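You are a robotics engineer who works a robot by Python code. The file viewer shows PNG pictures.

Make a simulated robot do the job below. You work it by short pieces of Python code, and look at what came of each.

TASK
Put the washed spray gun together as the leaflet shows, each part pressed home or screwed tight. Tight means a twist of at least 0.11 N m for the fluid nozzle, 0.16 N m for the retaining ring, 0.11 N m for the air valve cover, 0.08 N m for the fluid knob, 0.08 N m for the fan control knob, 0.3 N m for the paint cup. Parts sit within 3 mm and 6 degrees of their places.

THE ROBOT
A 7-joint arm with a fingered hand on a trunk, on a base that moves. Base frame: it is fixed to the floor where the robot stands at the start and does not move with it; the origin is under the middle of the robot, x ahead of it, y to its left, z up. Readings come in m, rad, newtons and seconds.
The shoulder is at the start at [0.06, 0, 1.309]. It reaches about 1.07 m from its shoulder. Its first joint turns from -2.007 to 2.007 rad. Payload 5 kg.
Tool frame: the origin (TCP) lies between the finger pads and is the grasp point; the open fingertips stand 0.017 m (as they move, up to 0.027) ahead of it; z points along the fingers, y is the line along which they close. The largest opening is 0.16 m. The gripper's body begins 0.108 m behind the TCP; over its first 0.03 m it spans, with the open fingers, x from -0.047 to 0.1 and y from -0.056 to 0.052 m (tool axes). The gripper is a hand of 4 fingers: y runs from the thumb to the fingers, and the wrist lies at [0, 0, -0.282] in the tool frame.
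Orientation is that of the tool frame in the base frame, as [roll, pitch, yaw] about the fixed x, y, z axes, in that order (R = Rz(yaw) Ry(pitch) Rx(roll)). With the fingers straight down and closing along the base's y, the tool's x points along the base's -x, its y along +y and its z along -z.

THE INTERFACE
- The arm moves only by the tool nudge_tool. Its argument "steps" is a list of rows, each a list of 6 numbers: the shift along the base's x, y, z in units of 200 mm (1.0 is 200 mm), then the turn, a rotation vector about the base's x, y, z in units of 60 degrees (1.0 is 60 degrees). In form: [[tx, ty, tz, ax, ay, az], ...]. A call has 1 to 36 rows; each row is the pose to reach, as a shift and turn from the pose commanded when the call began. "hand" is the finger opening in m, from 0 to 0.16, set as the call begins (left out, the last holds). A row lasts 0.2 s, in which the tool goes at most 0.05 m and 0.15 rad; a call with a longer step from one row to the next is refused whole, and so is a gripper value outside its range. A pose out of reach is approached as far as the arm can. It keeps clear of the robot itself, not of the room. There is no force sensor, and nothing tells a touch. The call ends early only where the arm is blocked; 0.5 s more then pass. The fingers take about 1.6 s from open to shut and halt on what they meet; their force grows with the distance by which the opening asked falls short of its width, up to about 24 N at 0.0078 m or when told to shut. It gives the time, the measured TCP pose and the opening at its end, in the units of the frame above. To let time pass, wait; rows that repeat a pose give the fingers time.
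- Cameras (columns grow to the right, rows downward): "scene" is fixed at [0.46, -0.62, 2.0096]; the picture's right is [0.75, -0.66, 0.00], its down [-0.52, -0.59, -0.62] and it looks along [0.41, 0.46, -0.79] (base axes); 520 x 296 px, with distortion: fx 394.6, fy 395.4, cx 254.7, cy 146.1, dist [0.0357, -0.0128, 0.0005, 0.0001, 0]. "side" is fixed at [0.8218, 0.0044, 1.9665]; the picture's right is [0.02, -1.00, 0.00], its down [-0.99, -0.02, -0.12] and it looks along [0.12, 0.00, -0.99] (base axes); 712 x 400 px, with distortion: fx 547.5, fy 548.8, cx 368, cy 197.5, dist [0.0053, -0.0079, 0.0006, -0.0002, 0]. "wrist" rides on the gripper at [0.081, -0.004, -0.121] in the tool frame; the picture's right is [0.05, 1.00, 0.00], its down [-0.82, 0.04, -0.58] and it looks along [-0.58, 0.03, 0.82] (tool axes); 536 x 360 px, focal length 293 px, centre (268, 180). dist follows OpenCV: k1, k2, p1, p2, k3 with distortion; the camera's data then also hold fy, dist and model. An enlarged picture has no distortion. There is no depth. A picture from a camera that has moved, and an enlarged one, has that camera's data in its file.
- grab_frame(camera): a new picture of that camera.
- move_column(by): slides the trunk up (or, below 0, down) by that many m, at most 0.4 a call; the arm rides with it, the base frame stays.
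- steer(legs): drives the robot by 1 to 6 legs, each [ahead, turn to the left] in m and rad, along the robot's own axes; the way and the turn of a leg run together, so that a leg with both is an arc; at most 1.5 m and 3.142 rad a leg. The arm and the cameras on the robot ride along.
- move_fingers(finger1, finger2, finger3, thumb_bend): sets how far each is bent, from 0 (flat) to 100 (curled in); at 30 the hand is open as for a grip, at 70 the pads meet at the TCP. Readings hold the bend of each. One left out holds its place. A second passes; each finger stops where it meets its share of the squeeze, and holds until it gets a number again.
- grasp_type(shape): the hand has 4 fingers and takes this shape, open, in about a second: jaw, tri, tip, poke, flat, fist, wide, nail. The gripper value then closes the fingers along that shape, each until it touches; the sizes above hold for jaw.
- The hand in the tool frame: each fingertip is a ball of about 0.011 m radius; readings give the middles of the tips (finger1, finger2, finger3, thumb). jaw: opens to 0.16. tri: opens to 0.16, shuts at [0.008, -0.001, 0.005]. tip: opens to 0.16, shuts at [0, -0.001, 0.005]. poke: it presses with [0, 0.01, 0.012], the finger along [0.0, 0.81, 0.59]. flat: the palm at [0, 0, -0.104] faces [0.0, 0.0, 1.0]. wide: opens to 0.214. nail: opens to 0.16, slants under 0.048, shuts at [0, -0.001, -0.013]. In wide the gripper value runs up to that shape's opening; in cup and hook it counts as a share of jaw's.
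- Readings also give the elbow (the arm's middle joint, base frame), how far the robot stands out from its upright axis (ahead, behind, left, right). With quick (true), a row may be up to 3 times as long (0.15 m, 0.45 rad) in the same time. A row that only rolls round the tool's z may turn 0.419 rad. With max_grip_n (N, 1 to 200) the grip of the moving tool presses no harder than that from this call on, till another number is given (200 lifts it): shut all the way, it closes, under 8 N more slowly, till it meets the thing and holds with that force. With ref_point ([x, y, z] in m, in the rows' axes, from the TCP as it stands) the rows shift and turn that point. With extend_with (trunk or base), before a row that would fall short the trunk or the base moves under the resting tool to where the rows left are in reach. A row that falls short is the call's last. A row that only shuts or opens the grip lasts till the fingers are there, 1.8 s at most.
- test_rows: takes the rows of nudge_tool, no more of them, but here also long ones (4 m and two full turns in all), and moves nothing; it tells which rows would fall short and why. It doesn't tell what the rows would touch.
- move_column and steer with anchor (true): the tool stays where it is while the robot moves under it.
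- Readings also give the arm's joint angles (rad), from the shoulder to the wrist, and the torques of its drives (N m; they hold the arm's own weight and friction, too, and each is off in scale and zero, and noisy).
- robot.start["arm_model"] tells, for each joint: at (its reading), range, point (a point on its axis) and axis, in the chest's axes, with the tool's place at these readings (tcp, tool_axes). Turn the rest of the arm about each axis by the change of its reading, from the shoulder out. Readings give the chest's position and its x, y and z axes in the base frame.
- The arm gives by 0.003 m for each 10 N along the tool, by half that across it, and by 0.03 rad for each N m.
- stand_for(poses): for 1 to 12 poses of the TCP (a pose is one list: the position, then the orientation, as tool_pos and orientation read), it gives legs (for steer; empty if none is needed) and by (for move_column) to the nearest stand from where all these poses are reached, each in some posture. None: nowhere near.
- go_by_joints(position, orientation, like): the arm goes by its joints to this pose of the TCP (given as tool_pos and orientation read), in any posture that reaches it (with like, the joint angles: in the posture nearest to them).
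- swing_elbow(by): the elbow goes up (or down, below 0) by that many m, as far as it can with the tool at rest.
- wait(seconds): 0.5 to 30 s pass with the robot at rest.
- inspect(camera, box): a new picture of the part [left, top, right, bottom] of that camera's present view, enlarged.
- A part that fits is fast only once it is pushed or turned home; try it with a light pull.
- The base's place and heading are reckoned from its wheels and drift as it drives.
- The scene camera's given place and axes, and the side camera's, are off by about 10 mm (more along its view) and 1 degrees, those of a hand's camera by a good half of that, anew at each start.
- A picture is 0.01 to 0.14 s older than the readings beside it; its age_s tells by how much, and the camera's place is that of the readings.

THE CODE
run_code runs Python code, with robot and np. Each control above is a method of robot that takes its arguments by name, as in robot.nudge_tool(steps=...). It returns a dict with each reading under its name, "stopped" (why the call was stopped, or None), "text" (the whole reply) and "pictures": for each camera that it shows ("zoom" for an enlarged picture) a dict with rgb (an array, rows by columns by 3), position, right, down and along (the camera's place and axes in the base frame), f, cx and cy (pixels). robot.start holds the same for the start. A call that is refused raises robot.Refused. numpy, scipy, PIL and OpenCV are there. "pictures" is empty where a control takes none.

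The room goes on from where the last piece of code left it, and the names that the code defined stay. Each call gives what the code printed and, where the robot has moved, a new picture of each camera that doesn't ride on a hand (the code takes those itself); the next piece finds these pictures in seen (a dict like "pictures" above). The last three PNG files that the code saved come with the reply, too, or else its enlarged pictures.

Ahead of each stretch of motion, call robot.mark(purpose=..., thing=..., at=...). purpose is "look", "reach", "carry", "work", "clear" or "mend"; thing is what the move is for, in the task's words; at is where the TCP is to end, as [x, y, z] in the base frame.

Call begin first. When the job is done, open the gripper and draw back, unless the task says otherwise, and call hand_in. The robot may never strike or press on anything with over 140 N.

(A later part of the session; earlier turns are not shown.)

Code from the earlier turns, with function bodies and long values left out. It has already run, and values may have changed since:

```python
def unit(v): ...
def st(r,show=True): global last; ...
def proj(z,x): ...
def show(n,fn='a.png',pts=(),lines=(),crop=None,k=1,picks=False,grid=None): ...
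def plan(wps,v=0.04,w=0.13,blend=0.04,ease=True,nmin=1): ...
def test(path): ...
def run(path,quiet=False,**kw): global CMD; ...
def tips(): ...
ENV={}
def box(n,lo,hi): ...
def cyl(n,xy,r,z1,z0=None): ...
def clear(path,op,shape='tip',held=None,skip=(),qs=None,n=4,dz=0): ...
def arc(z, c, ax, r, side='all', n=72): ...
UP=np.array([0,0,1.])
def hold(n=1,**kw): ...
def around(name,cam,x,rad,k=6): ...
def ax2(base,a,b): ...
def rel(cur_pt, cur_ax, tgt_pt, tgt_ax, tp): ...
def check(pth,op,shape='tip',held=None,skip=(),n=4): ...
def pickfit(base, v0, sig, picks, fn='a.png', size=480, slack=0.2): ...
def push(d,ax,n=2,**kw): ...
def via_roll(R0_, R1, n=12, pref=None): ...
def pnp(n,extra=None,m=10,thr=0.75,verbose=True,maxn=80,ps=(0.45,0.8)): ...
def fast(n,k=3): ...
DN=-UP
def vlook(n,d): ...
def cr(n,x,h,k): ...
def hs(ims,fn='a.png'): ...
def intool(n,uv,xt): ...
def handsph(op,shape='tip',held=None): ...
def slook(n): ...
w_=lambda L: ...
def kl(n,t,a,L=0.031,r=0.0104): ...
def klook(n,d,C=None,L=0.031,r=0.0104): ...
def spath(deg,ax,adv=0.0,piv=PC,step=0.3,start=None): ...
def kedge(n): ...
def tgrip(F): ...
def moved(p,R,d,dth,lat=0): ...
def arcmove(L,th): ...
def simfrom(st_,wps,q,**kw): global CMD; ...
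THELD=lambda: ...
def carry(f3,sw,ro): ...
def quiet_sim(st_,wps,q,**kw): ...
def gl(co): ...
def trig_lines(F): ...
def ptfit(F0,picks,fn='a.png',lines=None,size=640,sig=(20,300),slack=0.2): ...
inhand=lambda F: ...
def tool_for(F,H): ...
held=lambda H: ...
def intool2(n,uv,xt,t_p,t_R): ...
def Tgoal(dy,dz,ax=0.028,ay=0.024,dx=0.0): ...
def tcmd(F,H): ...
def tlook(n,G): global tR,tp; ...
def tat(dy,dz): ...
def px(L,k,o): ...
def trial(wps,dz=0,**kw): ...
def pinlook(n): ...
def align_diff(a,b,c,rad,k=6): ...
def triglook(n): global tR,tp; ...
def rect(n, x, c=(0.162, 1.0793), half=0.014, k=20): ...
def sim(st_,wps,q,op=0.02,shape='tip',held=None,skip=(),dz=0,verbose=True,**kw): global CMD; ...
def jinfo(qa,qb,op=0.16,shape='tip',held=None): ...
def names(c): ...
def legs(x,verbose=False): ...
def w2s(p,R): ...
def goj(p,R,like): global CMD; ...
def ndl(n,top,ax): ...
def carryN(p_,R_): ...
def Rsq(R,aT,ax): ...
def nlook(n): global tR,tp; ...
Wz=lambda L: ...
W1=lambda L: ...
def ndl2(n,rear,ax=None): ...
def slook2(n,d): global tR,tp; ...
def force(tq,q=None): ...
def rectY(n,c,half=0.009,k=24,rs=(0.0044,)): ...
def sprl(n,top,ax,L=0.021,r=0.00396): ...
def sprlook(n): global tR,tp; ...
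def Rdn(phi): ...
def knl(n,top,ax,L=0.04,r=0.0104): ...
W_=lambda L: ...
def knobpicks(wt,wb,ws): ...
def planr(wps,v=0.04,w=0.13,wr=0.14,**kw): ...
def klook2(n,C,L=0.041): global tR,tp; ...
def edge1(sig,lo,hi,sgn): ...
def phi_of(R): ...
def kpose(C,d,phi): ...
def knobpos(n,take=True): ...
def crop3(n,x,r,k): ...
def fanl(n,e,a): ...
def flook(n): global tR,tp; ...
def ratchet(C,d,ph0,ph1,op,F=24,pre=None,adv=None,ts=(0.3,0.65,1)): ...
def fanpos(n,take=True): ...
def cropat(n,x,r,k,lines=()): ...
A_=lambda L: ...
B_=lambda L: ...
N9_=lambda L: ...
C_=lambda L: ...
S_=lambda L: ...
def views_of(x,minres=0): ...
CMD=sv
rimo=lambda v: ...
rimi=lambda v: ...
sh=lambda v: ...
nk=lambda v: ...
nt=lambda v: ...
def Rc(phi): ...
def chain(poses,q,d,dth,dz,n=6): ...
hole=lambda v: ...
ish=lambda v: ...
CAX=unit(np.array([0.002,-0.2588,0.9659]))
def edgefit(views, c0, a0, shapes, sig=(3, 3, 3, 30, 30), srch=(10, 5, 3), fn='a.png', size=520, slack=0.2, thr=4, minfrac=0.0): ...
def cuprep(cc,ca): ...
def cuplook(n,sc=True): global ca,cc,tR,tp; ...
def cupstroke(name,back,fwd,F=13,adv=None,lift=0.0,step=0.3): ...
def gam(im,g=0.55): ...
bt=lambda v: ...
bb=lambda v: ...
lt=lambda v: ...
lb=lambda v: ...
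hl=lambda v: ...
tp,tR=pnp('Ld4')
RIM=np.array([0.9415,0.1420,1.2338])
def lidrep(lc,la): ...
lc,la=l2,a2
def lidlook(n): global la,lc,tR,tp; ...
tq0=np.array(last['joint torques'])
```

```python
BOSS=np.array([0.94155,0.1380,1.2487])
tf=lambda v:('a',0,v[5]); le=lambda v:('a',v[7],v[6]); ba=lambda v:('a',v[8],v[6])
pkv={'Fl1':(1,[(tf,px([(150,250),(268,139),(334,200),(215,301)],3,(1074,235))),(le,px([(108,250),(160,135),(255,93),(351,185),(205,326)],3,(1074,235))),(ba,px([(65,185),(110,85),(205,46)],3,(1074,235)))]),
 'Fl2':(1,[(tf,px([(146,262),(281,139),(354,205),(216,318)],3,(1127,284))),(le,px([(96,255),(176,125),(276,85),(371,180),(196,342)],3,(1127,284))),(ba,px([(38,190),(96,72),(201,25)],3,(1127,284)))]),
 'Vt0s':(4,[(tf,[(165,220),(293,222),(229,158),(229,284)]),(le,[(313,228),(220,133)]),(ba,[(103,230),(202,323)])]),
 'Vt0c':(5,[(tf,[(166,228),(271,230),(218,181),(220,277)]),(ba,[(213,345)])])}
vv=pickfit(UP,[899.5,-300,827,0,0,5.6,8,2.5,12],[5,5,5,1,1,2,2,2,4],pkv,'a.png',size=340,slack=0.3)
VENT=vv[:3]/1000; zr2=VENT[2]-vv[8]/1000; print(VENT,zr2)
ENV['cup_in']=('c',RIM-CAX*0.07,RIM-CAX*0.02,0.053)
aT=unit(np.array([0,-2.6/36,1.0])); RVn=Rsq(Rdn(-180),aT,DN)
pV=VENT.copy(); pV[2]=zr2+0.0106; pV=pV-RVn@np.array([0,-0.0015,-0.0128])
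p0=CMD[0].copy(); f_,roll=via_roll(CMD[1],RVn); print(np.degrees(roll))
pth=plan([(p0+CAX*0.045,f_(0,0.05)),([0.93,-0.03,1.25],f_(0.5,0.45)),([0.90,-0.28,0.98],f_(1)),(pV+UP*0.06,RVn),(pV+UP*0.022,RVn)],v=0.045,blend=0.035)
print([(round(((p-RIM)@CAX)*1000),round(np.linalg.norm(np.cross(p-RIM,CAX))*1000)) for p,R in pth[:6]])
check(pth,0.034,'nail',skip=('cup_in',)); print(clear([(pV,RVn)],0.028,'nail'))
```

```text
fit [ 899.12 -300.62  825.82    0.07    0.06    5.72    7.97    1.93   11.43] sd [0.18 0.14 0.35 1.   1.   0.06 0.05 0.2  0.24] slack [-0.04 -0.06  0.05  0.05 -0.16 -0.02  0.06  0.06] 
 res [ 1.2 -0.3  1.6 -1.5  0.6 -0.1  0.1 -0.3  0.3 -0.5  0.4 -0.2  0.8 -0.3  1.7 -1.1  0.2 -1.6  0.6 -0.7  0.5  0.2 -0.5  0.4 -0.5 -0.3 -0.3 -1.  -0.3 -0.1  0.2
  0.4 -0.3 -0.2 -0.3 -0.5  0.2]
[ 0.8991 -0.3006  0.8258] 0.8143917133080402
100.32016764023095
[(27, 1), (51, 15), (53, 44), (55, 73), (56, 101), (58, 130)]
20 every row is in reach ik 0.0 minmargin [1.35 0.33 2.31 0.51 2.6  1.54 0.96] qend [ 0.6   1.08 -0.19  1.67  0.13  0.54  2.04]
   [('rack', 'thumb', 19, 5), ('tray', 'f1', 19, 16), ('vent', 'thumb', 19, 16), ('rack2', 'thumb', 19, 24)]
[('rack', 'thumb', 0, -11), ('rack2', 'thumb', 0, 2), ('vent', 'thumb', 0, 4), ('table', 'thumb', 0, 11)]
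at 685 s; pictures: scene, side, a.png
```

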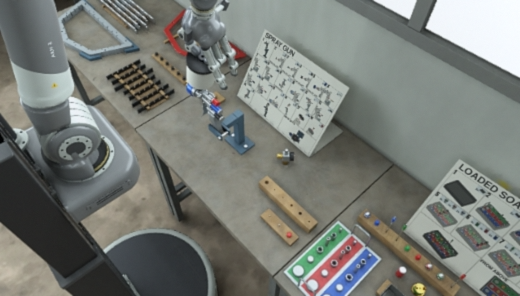

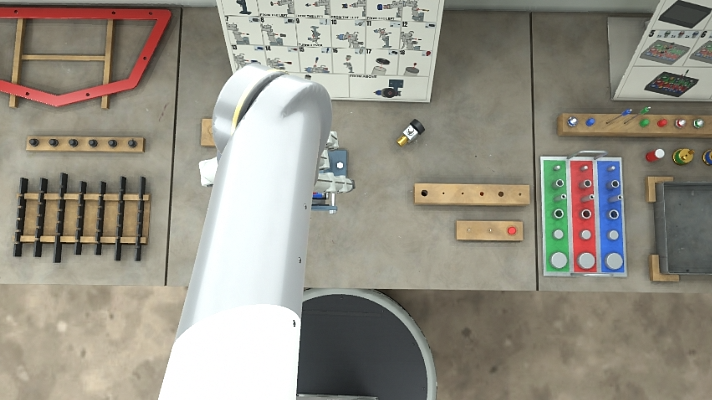

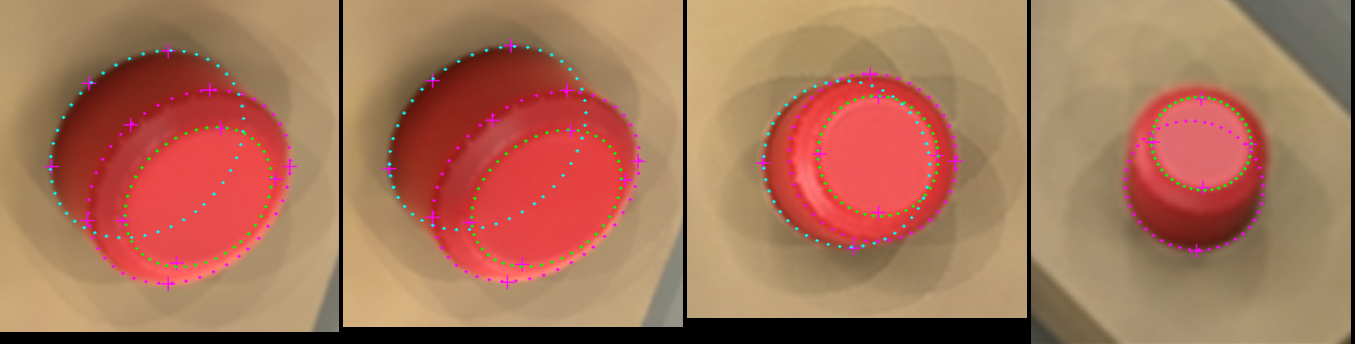

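```python
for ph in list(range(-240,-119,15))+list(range(60,150,15)):
    R=Rsq(Rdn(ph),aT,DN); p=VENT.copy(); p[2]=zr2+0.0106; p=p-R@np.array([0,-0.0015,-0.0128])
    print(ph,clear([(p,R),(p+UP*0.02,R)],0.026,'nail',held=[[0,0,0,0.001]],skip=('vent','rack2'),n=3))
around('Try','side',np.array([0.9,-0.36,0.82]),[0.09,0.13],6); show('Try','a.png',k=1.2,lines=[np.array([[0.7945,-0.361,0.81],[1.0645,-0.361,0.81]])])
around('Tryc','scene',np.array([0.9,-0.36,0.82]),[0.13,0.1],6); show('Tryc','b.png',k=2)
```

```text
-240 [('tray', 'thumb', 0, -17), ('table', 'spare', 0, 4), ('rack', 'thumb', 0, 12)]
-225 [('tray', 'thumb', 0, -6), ('rack', 'thumb', 0, 1), ('table', 'spare', 0, 4)]
-210 [('rack', 'thumb', 0, -5), ('table', 'spare', 0, 4), ('tray', 'thumb', 0, 8)]
-195 [('rack', 'thumb', 0, -8), ('table', 'spare', 0, 4), ('tray', 'thumb', 0, 25)]
-180 [('rack', 'thumb', 0, -10), ('table', 'spare', 0, 4), ('tray', 'f1', 0, 15)]
-165 [('tray', 'f1', 0, -12), ('rack', 'thumb', 0, -8), ('table', 'spare', 0, 4)]
-150 [('tray', 'f1', 0, -35), ('rack', 'thumb', 0, -5), ('table', 'spare', 0, 4)]
-135 [('tray', 'f1', 0, -54), ('rack', 'thumb', 0, 1), ('table', 'spare', 0, 4)]
-120 [('tray', 'f1', 0, -54), ('table', 'spare', 0, 4), ('rack', 'thumb', 0, 11)]
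60 [('rack', 'spare', 0, -28), ('tray', 'thumb', 0, -17), ('table', 'spare', 0, 4)]
75 [('tray', 'thumb', 0, -24), ('rack', 'spare', 0, -14), ('table', 'spare', 0, 4)]
90 [('tray', 'thumb', 0, -26), ('table', 'spare', 0, 4), ('rack', 'f3', 0, 9)]
105 [('tray', 'thumb', 0, -24), ('table', 'spare', 0, 4), ('rack', 'thumb', 0, 26)]
120 [('tray', 'thumb', 0, -17), ('table', 'spare', 0, 4), ('rack', 'thumb', 0, 12)]
135 [('tray', 'thumb', 0, -6), ('rack', 'thumb', 0, 1), ('table', 'spare', 0, 4)]
at 685 s; pictures: a.png, b.png
```

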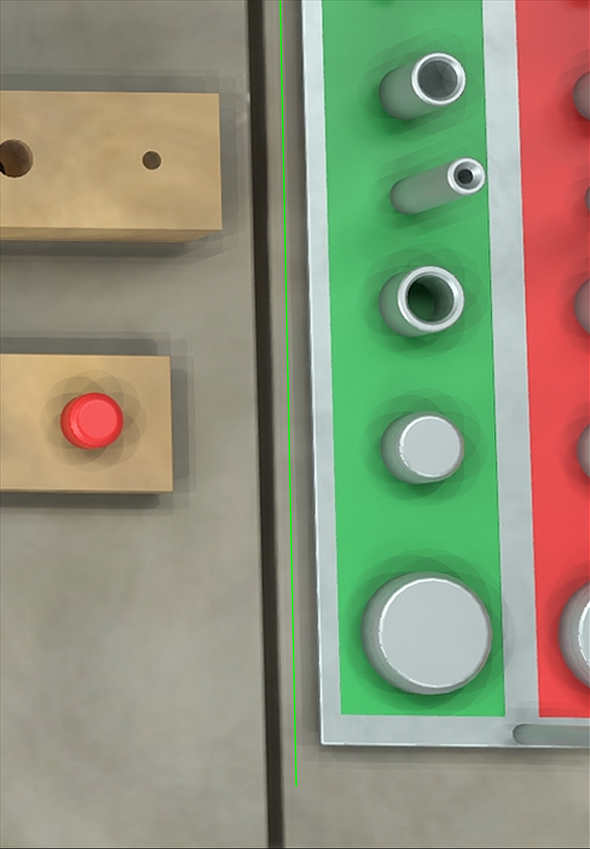

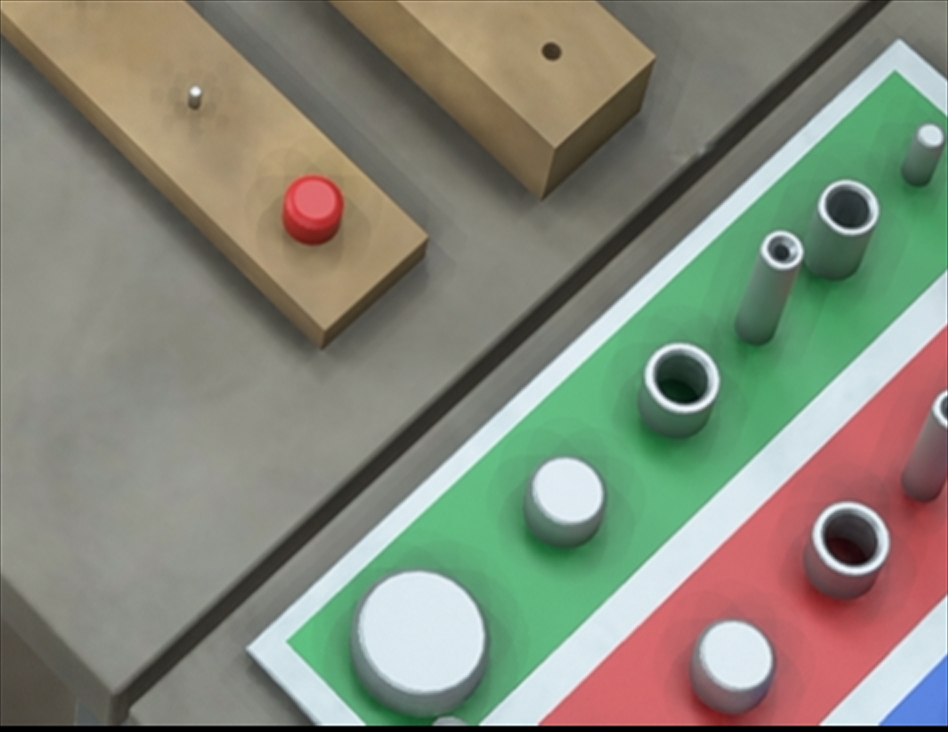

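```python
box('tray',[0.80,-0.551,0.79],[1.06,-0.366,0.807]); box('trayposts',[0.81,-0.54,0.79],[1.03,-0.385,0.845]); cyl('traytall',[0.963,-0.397],0.007,0.87); cyl('traybig',[0.834,-0.398],0.02,0.835)
box('rack',[0.953,-0.338,0.79],[0.993,-0.096,0.8345]); box('rack2',[0.879,-0.325,0.79],[0.919,-0.18,0.8144])
RVn=Rsq(Rdn(-233),aT,DN)
pV=VENT.copy(); pV[2]=zr2+0.0106; pV=pV-RVn@np.array([0,-0.0015,-0.0128])
print(clear([(pV,RVn),(pV+UP*0.02,RVn)],0.028,'nail',held=[[0,0,0,0.001]],skip=('vent','rack2'),n=3))
p0=CMD[0].copy(); f_,roll=via_roll(CMD[1],RVn,pref=2.5); print(np.degrees(roll))
pth=plan([(p0+CAX*0.045,f_(0,0.08)),([0.93,-0.03,1.25],f_(0.5,0.42)),([0.90,-0.28,0.98],f_(1,0.9)),(pV+UP*0.06,RVn),(pV+UP*0.022,RVn)],v=0.045,w=0.14,blend=0.035)
if check(pth,0.034,'nail',skip=('cup_in',)) and 'every row' in test(pth+[(pV,RVn)]):
    robot.mark(purpose='clear',thing='cup lid',at=list(p0+CAX*0.045))
    hold(1,hand=0.032,max_grip_n=24,quiet=True); tips()
    robot.mark(purpose='reach',thing='vent plug',at=list(pV))
    run(pth,hand=0.028); tips()
    fast('Vt1'); tp,tR=pnp('Vt1'); around('Vt1z','wrist',VENT,[0.03,0.03],6); show('Vt1z','a.png',k=1.3,grid=50,lines=[arc('Vt1z',VENT,UP,0.0057,n=60),arc('Vt1z',VENT-UP*0.0114,UP,0.008,'near',n=60)])
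```

```text
[('table', 'spare', 0, 4), ('rack', 'thumb', 0, 7), ('trayposts', 'thumb', 0, 17)]
153.16924194077578
22 every row is in reach ik 0.0 minmargin [1.39 0.33 2.26 0.5  2.5  1.55 0.28] qend [ 0.56  1.1  -0.28  1.66  0.36  0.62  2.72]
   [('rack', 'thumb', 21, 14), ('vent', 'thumb', 21, 17), ('rack2', 'thumb', 21, 19), ('traytall', 'thumb', 21, 23)]
tips [[0.0296, 0.1233, -0.0136], [-0.0001, 0.0273, -0.0114], [-0.0304, 0.116, -0.0071], [0.0002, -0.0292, -0.0139]] bend [2.0, 67.0, 8.0, 52.0] open 0.0319
t 691.9 stop None pos [0.8946, -0.3035, 0.835] dev mm [ 0.4 -0.4  0.7] mrad [ 6.4  2.3 -0.4] open 0.028 q [0.545, 1.103, -0.302, 1.649, 0.396, 0.646, 2.684] cz 1.3081
tips [[0.0301, 0.1252, -0.0147], [-0.0002, 0.0235, -0.012], [-0.03, 0.1217, -0.0134], [-0.0007, -0.0273, -0.0142]] bend [2.0, 68.0, 2.0, 53.0] open 0.028
Vt1 matches 25 vis-meas [-0.53 -1.01  0.45 -0.05  0.57 -1.44] vis-cmd [-0.28 -1.36  1.06] [ 5.1  2.1 -1.6]
at 692 s; pictures: scene, side, z.png, a.png
```

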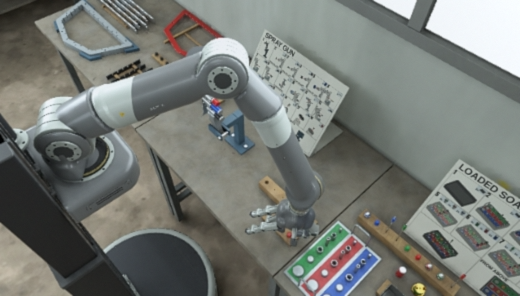

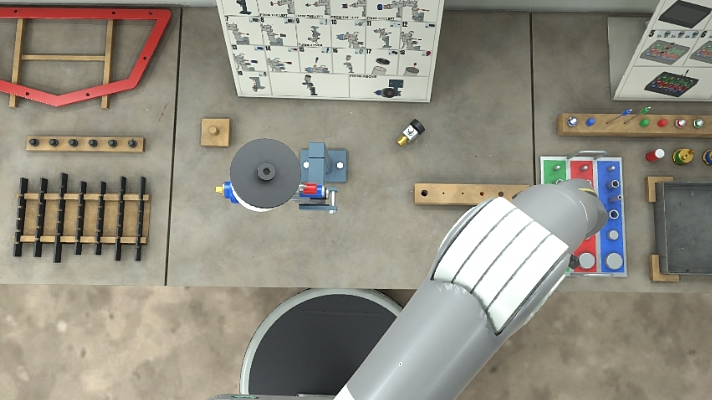

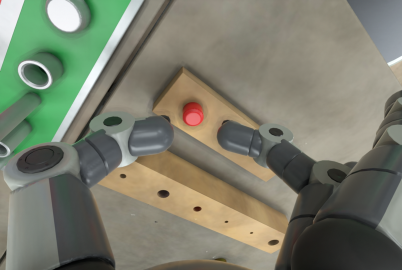

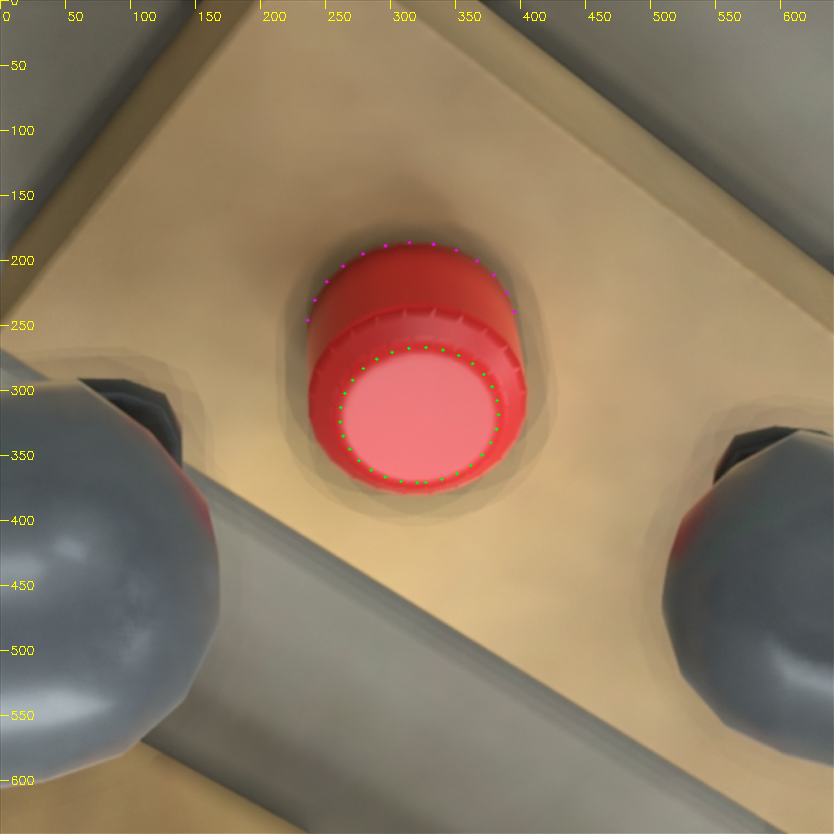

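```python
VW=[(0,5.7,0,[(-60,60)]),(1.93,7.97,0,[(80,280)]),(11.43,7.97,1,[(-70,70)])]
vc_,va_=edgefit(['Vt1z'],VENT,UP,{'Vt1z':VW},sig=(2,2,0.4,1,1),srch=(5,3),fn=None,thr=1.5); print((vc_-VENT)*1000)
VENT=vc_; pV=VENT.copy(); pV[2]=zr2+0.0108; pV=pV-RVn@np.array([0,-0.0015,-0.0128])
tgt=CMD[0]+(pV-tp); print((tgt-CMD[0])*1000); tq0=np.array(last['joint torques'])
run(plan([(tgt+UP*0.01,RVn),(tgt,RVn)],v=0.007,blend=0.004),hand=0.024); tips(); print(force(np.array(last['joint torques'])-tq0))
fast('Vt2'); tp,tR=pnp('Vt2'); around('Vt2z','wrist',VENT,[0.025,0.02],6); show('Vt2z','a.png',k=1.5,grid=50)
vc_,va_=edgefit(['Vt2z'],VENT,UP,{'Vt2z':VW},sig=(2,2,0.4,1,1),srch=(5,3),fn=None,thr=1.5); print((vc_-VENT)*1000,(tp-pV)*1000,tR.T@(vc_-tp)*1000)
```

```text
edge fit [ 899.76 -300.12  824.92   39.78   27.01] sd [0.12 0.11 0.23 4.78 4.9 ] slack [-0. -0.]
   [('Vt1z', 0, 5.7, 31, -0.9), ('Vt1z', 1.93, 7.97, 50, -0.3), ('Vt1z', 11.43, 7.97, 35, 0.6)]
[ 0.6386  0.4972 -0.9007]
[  0.9186   1.8614 -22.8636]
t 693.3 stop None pos [0.8973, -0.301, 0.8133] dev mm [2.2 0.3 1.8] mrad [ 1.6 -1.3 -0.4] open 0.023 q [0.552, 1.15, -0.288, 1.625, 0.424, 0.614, 2.681] cz 1.3082
tips [[0.0301, 0.1228, -0.0113], [0.0002, 0.0222, -0.0117], [-0.0297, 0.1246, -0.0154], [-0.0004, -0.0225, -0.0153]] bend [3.0, 70.0, 1.0, 55.0] open 0.023
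(array([-1.3, -0. , -3. ]), array([ 0.01, -0.02,  0.01,  0.04,  0.07, -0.06,  0.06]))
Vt2 matches 10 vis-meas [-0.97 -1.28  0.41 -0.02  0.26 -1.12] vis-cmd [ 0.56 -1.6   1.83] [ 1.9 -1.7  0.2]
edge fit [ 899.77 -300.19  825.07   36.83   38.44] sd [0.11 0.1  0.19 5.14 4.76] slack [0. 0.]
   [('Vt2z', 0, 5.7, 31, -0.6), ('Vt2z', 1.93, 7.97, 41, -0.3), ('Vt2z', 11.43, 7.97, 32, 0.6)]
[ 0.0164 -0.0652  0.1479] [ 0.8417 -0.2326  0.7709] [  0.5286  -0.9297 -11.8612]
at 693 s; pictures: scene, side, z.png, a.png
```

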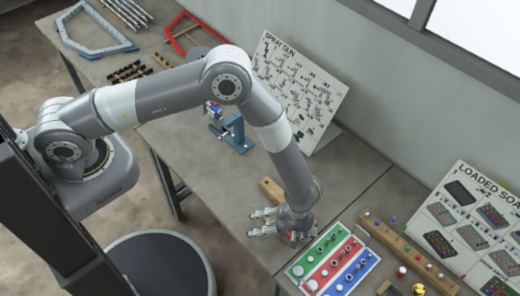

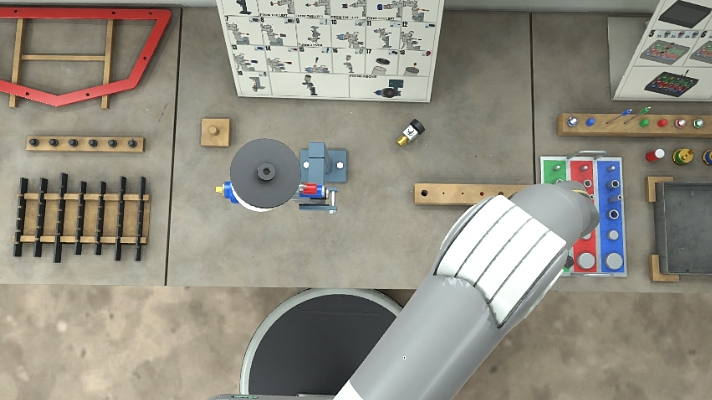

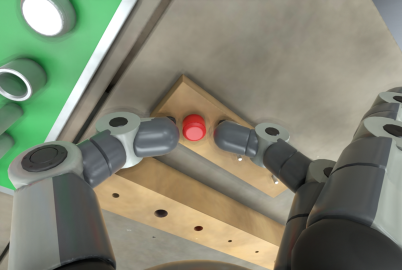

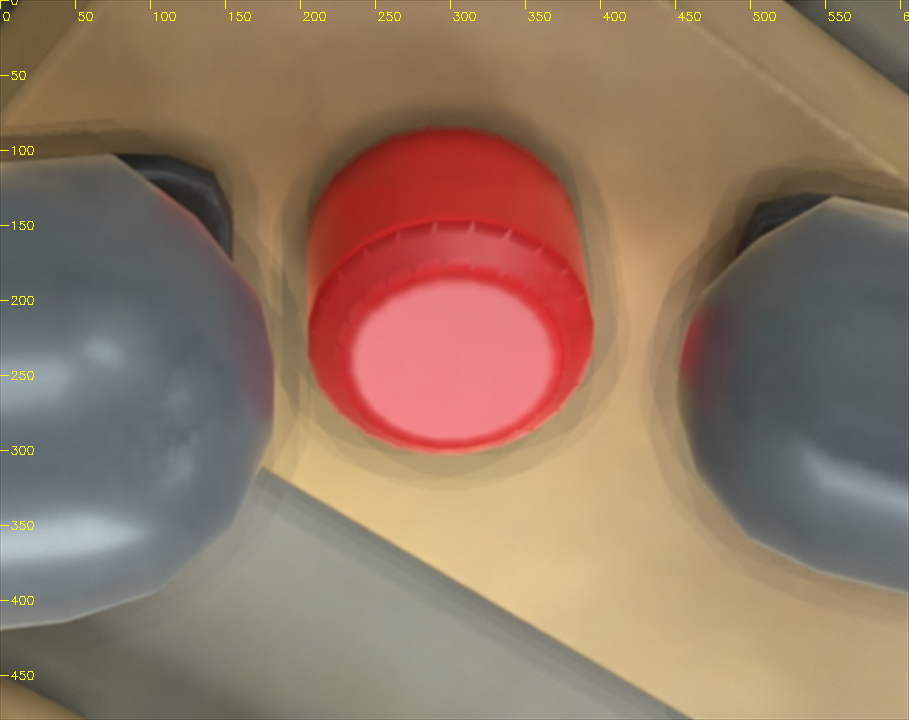

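```python
hold(1,hand=0.0,max_grip_n=6); tips()
robot.mark(purpose='carry',thing='vent plug',at=list(BOSS))
p0=CMD[0].copy()
run([(p0+UP*d/1000,RVn) for d in(3,8,14,20)]); tips()
fast('Vt3'); tp,tR=pnp('Vt3'); around('Vt3z','wrist',tp+tR@[0,0,-0.005],[0.025,0.025],6); show('Vt3z','a.png',k=1.5,grid=50)
around('Vt3c','scene',tp,[0.03,0.03],6); show('Vt3c','b.png',k=5,grid=20)
```

```text
t 694.6 stop None pos [0.8976, -0.3019, 0.8132] dev mm [ 2.5 -0.6  1.7] mrad [ 2.  -3.5 -0.4] open 0.0126 q [0.552, 1.152, -0.288, 1.623, 0.424, 0.614, 2.683] cz 1.3081
tips [[0.03, 0.1152, -0.0073], [0.0001, 0.0146, -0.0118], [-0.0305, 0.1151, -0.0075], [-0.0001, -0.0203, -0.0145]] bend [11.0, 73.0, 10.0, 57.0] open 0.0126
t 695.9 stop None pos [0.8947, -0.3019, 0.8309] dev mm [-0.4 -0.6 -0.6] mrad [ 4.6 -0.3 -1.4] open 0.0103 q [0.539, 1.11, -0.304, 1.651, 0.414, 0.637, 2.676] cz 1.3081
tips [[0.0302, 0.0939, 0.0051], [-0.0003, 0.0143, -0.0122], [-0.0302, 0.0957, 0.004], [-0.0001, -0.0203, -0.0145]] bend [27.0, 73.0, 26.0, 57.0] open 0.0103
Vt3 matches 13 vis-meas [-0.11 -0.23  0.53 -0.49  0.45 -0.61] vis-cmd [-1.17 -1.01  0.14] [ 3.9  0.3 -0.9]
at 696 s; pictures: scene, side, z.png, a.png, b.png
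```

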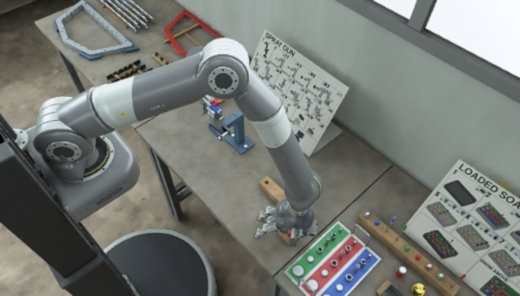

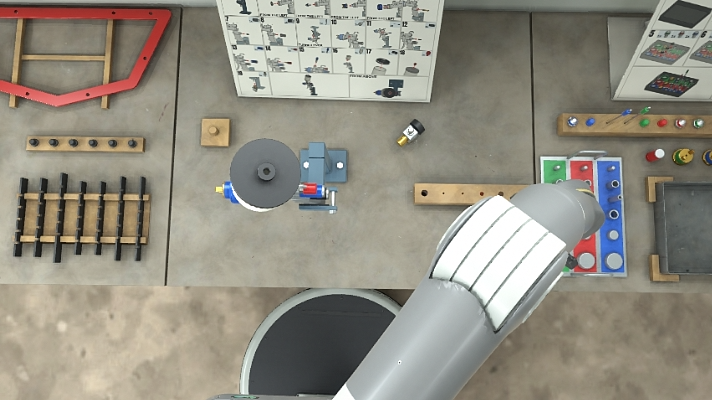

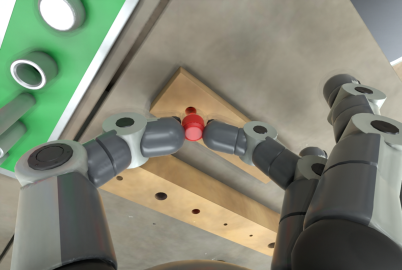

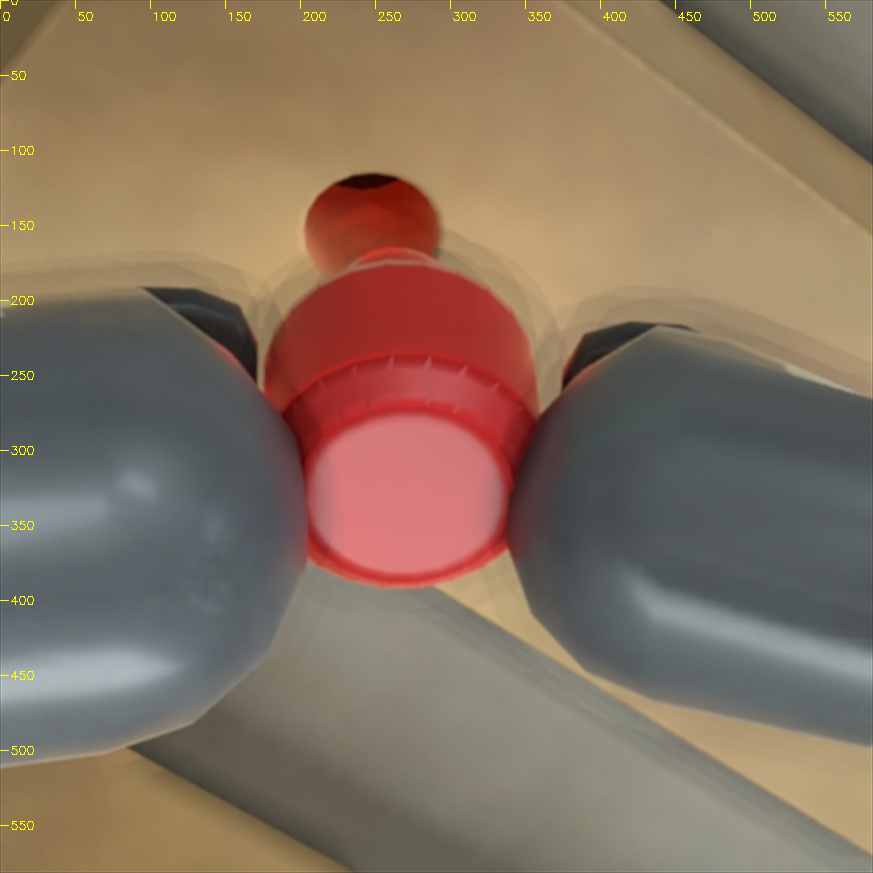

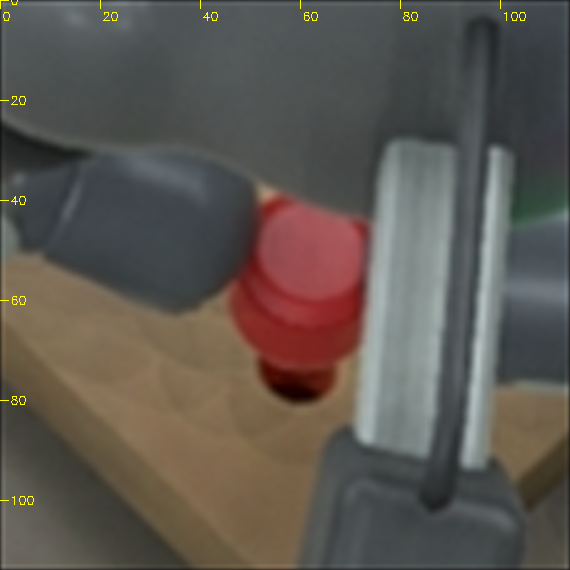

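```python
pkv2={'Vt2z':(1.5,[(tf,[(352,358),(555,360),(455,280),(450,440)]),(le,[(308,340),(594,330),(450,219),(350,258),(555,262),(447,453)]),(ba,[(447,127),(350,163),(545,163)])]),
      'Vt1z':(1.3,[(tf,[(342,414),(497,416),(420,351),(418,481)]),(le,[(308,398),(527,395),(420,306),(415,494)]),(ba,[(415,242),(340,270),(490,272)])])}
pkv2.update({k:pkv[k] for k in('Vt0s','Vt0c')})
vv=pickfit(UP,[899.5,-300.3,825.8,0,0,5.6,8,2.2,11.6],[5,5,0.5,0.1,0.1,2,2,2,4],pkv2,None,slack=0.3)
VS=vv[5:]
def ventfit(picks,c0,a0,fn='a.png',sig=(2,2,2,60,60)):
    v=pickfit(a0,list(c0*1000)+[0,0],list(sig),picks,fn,size=500,slack=0.3); return v[:3]/1000,ax2(a0,v[3],v[4])
TFs=('a',0,VS[0]); LEs=('a',VS[2],VS[1]); BAs=('a',VS[3],VS[1])
vc_,va_=ventfit({'Vt3z':(1.5,[(TFs,[(309,492),(505,495),(408,415),(405,573)]),(LEs,[(405,353),(310,392),(505,392),(402,588)]),(BAs,[(398,262),(302,300),(495,300),(265,375)])])},tp+tR@[0,-0.001,-0.0115],UP)
vT=tR.T@(vc_-tp); vaT=tR.T@va_; print(vT*1000,vaT)
# stem tip
for L in(20,21,22,23,24): print(L,proj('Vt3z',arc('Vt3z',vc_-va_*L/1000,va_,0.0036,n=90))[:,1].min()*1.5)
```

```text
fit [ 899.25 -300.55  825.78    0.     -0.      5.53    7.94    2.03   11.72] sd [0.16 0.15 0.31 0.1  0.1  0.03 0.03 0.09 0.12] slack [-0.04  0.05  0.03 -0.04 -0.06  0.07  0.03  0.13] 
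 res [ 0.6  0.8 -1.3 -1.   0.4  0.1  0.8 -0.3 -4.1 -0.2  0.6 -0.8  0.5  0.4  0.6 -0.3 -0.6  0.5 -0.   0.4  0.2  0.3 -0.9 -0.1  0.1  0.2  0.1 -0.4 -0.2 -0.1  0.1
  0.5  0.1  0.1 -0.1 -0.1  0.2]
fit [ 899.03 -299.45  842.02    8.23    4.68] sd [0.24 0.23 0.45 7.08 6.76] slack [-0. -0.] 
 res [-0.6 -0.3 -0.3 -0.8  3.  -1.1 -1.5  1.8  2.2  0.4 -0.7 -0.6]
[ -0.346   -1.4708 -10.5484] [-0.0115  0.0742 -0.9972]
20 255.75683981996767
21 247.34476498725468
22 239.01529972348237
23 230.76723309151447
24 222.59937770658692
at 696 s; pictures: a.png
```

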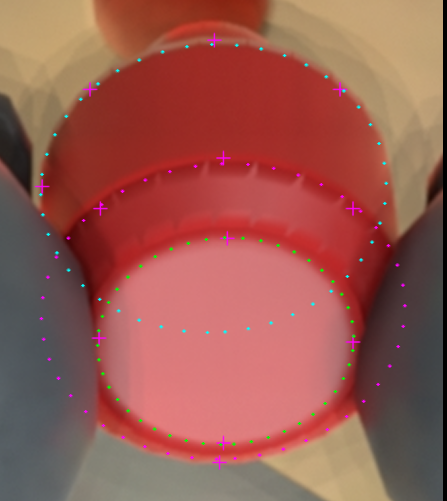

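```python
ENV.pop('vent')
RVH=Rsq(Rdn(-185),-vaT,-CAX); pH=BOSS+CAX*(0.0215+0.007)-RVH@vT
f_,roll=via_roll(CMD[1],RVH)
pth=plan([([0.90,-0.285,0.96],f_(0.05,0.1)),([0.93,-0.06,1.255],f_(0.7)),(pH+CAX*0.025,RVH),(pH,RVH)],v=0.04,blend=0.03)
print([(round(((p-RIM)@CAX)*1000),round(np.linalg.norm(np.cross(p-RIM,CAX))*1000)) for p,R in pth[-9:]])
if check(pth,0.016,'nail',held=[[0,0,0,0.012]],skip=('cup_in','rack2')):
    run(pth); tips()
    fast('Vt4'); tp,tR=pnp('Vt4'); around('Vt4z','wrist',BOSS+CAX*0.012,[0.02,0.025],6); show('Vt4z','a.png',k=2,grid=50)
    around('Vt4c','scene',BOSS+CAX*0.01,[0.03,0.03],6); show('Vt4c','b.png',k=6,grid=20)
```

```text
[(36, 238), (59, 208), (71, 173), (69, 135), (66, 97), (63, 58), (60, 20), (45, 2), (34, 2)]
20 every row is in reach ik 0.0 minmargin [1.43 0.38 2.18 0.58 2.47 1.38 0.33] qend [-0.08  0.09 -0.12  1.98 -0.09  1.4   2.61]
   [('rack', 'thumb', 0, 28), ('traytall', 'thumb', 0, 38), ('table', 'held', 0, 39), ('trayposts', 'thumb', 0, 44)]
t 700.4 stop None pos [0.9373, 0.1271, 1.2655] dev mm [-1.9 -1.4 -0.7] mrad [-3.   3.4  0.9] open 0.0105 q [-0.087, 0.091, -0.133, 1.983, -0.094, 1.401, 2.611] cz 1.3083
tips [[0.0303, 0.0944, 0.0043], [-0.0003, 0.0143, -0.0122], [-0.0307, 0.0948, 0.0048], [-0.0001, -0.0203, -0.0145]] bend [27.0, 73.0, 27.0, 57.0] open 0.0105
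Vt4 matches 28 vis-meas [ 0.19 -0.08 -0.2  -0.24 -0.23  0.04] vis-cmd [-0.86 -1.69 -0.8 ] [-2.5  3.6  1.9]
at 700 s; pictures: scene, side, z.png, a.png, b.png
```

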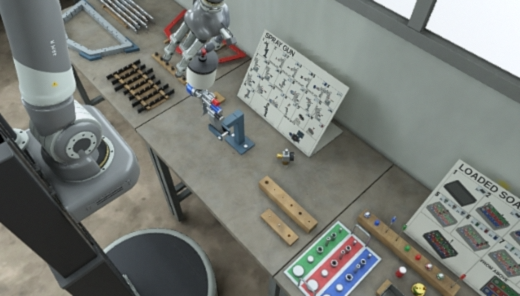

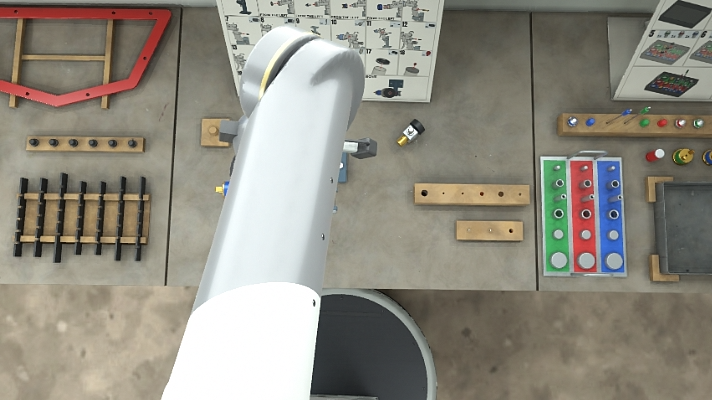

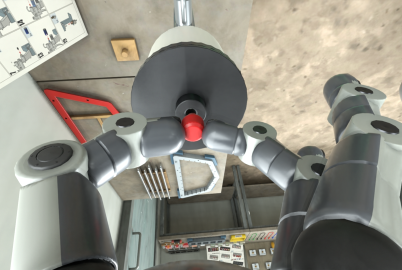

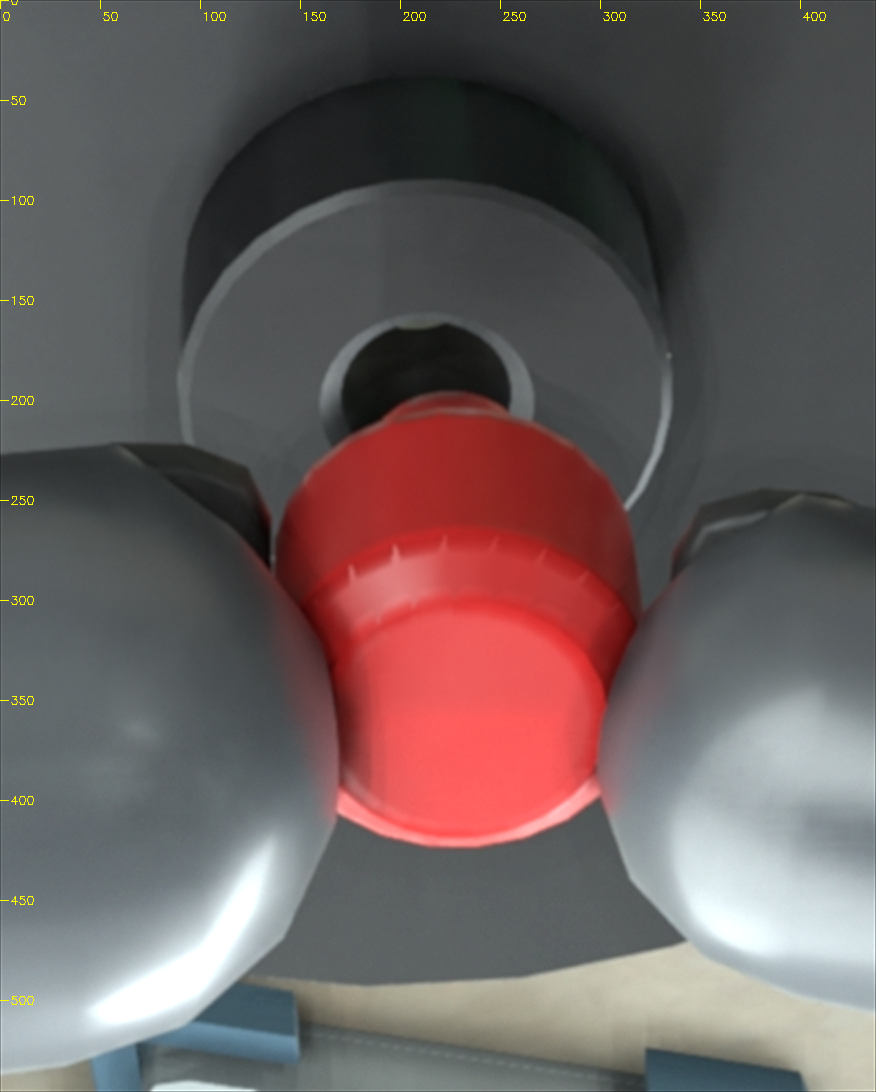

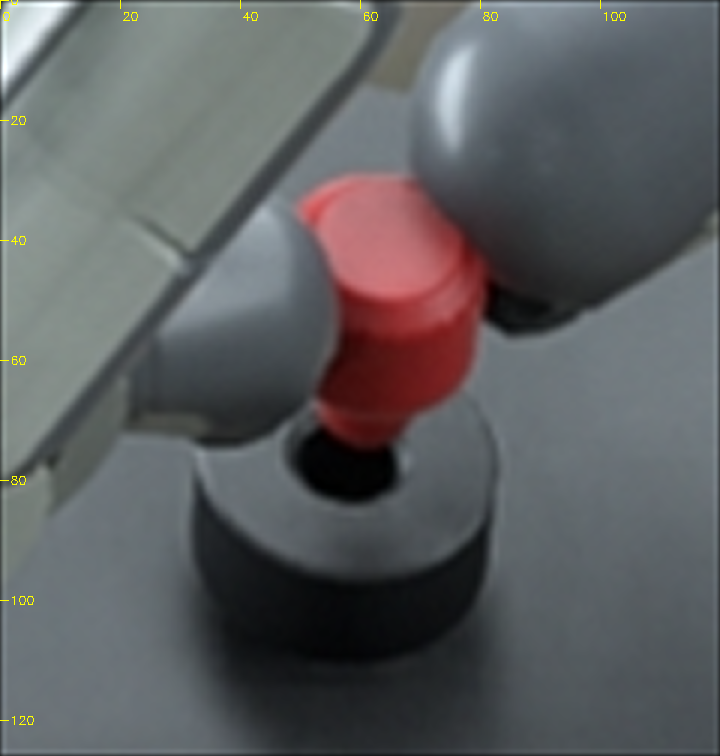

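```python
vb=pickfit(CAX,list(BOSS*1000)+[0,0,12,5.1],[0.6,0.6,0.4,2,2,0.3,0.3],{'Vt4z':(2,[(lambda v:('a',0.5,v[5]),[(177,385),(673,390),(430,179),(250,243),(600,240)]),(lambda v:('a',12,v[5]),[(425,77),(240,150),(600,145)]),(lambda v:('a',0,v[6]),[(319,400),(535,400),(428,313)])]),
  'Vt4c':(6,[(lambda v:('a',0.5,v[5]),[(498,470),(350,581),(215,510)]),(lambda v:('a',12,v[5]),[(345,661)]),(lambda v:('a',0,v[6]),[(285,455),(350,506),(411,460)])])},'a.png',size=450,slack=0.3)
B2=vb[:3]/1000; print((B2-BOSS)*1000)
vc_,va_=ventfit({'Vt4z':(2,[(TFs,[(470,609),(467,832)]),(LEs,[(465,526),(335,580),(600,578),(465,848)]),(BAs,[(455,413),(320,462),(590,462),(275,560)]),(('a',21.3,3.6),[(452,391),(400,408),(503,407)])]),
  'Vt4c':(6,[(TFs,[(390,297),(320,235),(462,240)]),(LEs,[(385,335),(385,174)]),(BAs,[(378,420),(465,375)]),(('a',21.3,3.6),[(365,450)])])},tp+tR@vT,tR@vaT,'b.png',sig=(1,1,1,40,40))
vT=tR.T@(vc_-tp); vaT=tR.T@va_; print(vT*1000,vaT)
d=(vc_-va_*0.0213-B2)*1000; print('tip above',d@CAX,'lateral',d-(d@CAX)*CAX,'tilt',(va_-CAX)*1000)
```

```text
fit [ 941.5   137.96 1248.57    0.95   -1.39   12.09    5.27] sd [0.12 0.33 0.31 2.04 2.12 0.05 0.05] slack [ 0.   -0.05 -0.18 -0.57] 
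 res [ 0.4 -0.2  0.7  1.1 -0.1 -2.3 -1.7  0.9  0.  -0.   0.3 -0.2  0.3  0.1 -1.1 -0.5  0.  -0.5]
[-0.0505 -0.0443 -0.1295]
fit [ 941.06  126.82 1277.23   10.83  -26.82] sd [0.13 0.32 0.28 5.55 3.53] slack [-0.01 -0.03 -0.3  -0.39] 
 res [ 0.3  0.8  3.1 -1.8 -0.2  0.3 -0.2  1.7 -0.4  0.1  0.  -0.3  0.6 -0.2 -0.1  0.1 -0.7  0.2  0.6 -0.8  0.5]
[  1.2151  -1.6762 -12.8787] [ 0.0144  0.0613 -0.998 ]
tip above 9.274398660983735 lateral [-0.8157 -2.7294 -0.7296] tilt [ 14.8131 -23.3466  -6.7051]
at 700 s; pictures: a.png, b.png
```

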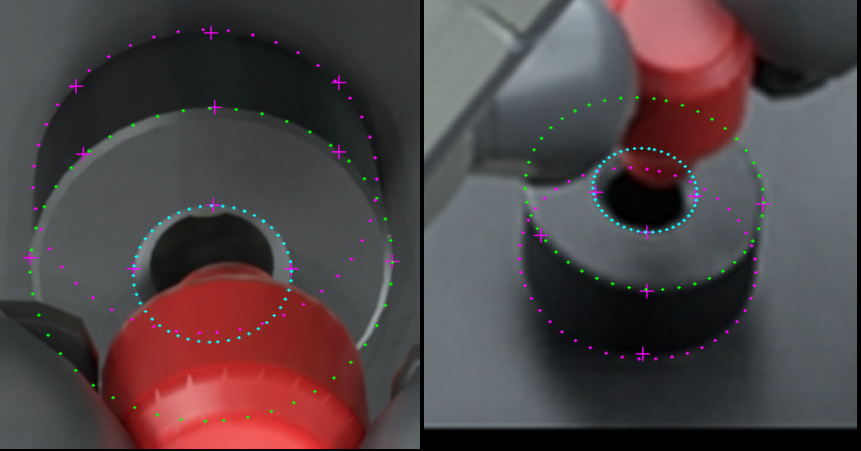

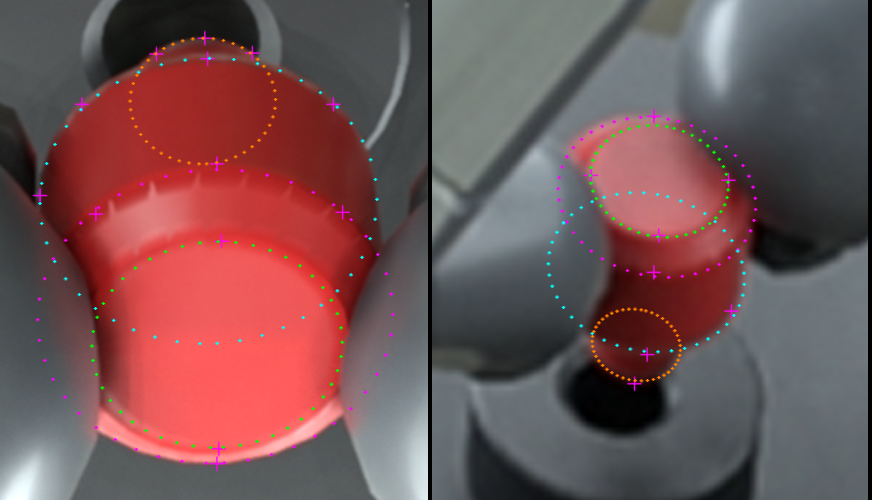

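```python
aq=unit(va_*0.6+CAX*0.4)
pn,Rn=rel(vc_-va_*0.0213,aq,B2+CAX*0.002,CAX,tp); print((pn-CMD[0])*1000)
run(plan([(pn,Rn)],v=0.003,w=0.02)); tq0=np.array(last['joint torques'])
def ventlook(n):
    global tp,tR,vc_,va_
    fast(n); tp,tR=pnp(n); around(n+'z','wrist',BOSS+CAX*0.008,[0.02,0.022],6); around(n+'c','scene',BOSS+CAX*0.01,[0.03,0.03],6)
    vc_=tp+tR@vT; va_=tR@vaT
    ims=[]
    for m,k in((n+'z',1.7),(n+'c',6)):
        ims.append(show(m,None,k=k,grid=50,lines=[arc(m,B2-CAX*0.0005,CAX,0.0121,n=70),arc(m,vc_-va_*VS[3]/1000,va_,0.00794,'near',n=50),arc(m,vc_,va_,0.00553,n=40)]))
    hs(ims,'a.png')
    b,_=edgefit([n+'z'],B2,CAX,{n+'z':[(0.5,12.09,-1,[(-70,70)])]},sig=(0.5,0.5,0.1,0.1,0.1),srch=(3,2),fn=None,thr=1); print('boss seen',((b-B2)*1000).round(2))
    d=(vc_-va_*0.0213-B2)*1000; print('tip above',round(d@CAX,2),'lateral',(d-(d@CAX)*CAX).round(2),'tilt',((va_-CAX)*1000).round())
ventlook('Vt5')
```

```text
[ 0.7249  4.742  -6.2992]
t 701.7 stop None pos [0.939, 0.132, 1.2599] dev mm [-1.  -1.2  0. ] mrad [ 2.5 -0.8  4.5] open 0.0105 q [-0.098, 0.089, -0.126, 2.0, -0.086, 1.36, 2.639] cz 1.3083
Vt5 matches 29 vis-meas [ 0.18 -0.67 -0.53 -1.13 -0.39 -0.52] vis-cmd [-0.68 -1.77 -0.61] [ 0.8 -0.7  4.2]
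edge fit [ 941.83  138.18 1248.57    0.     -0.  ] sd [0.07 0.12 0.1  0.1  0.1 ] slack [-0.  0.]
   [('Vt5z', 0.5, 12.09, 36, -0.1)]
boss seen [ 0.33  0.23 -0.  ]
tip above 2.21 lateral [0.21 0.01 0.  ] tilt [  2. -13.  -3.]
at 702 s; pictures: scene, side, z.png, a.png
```

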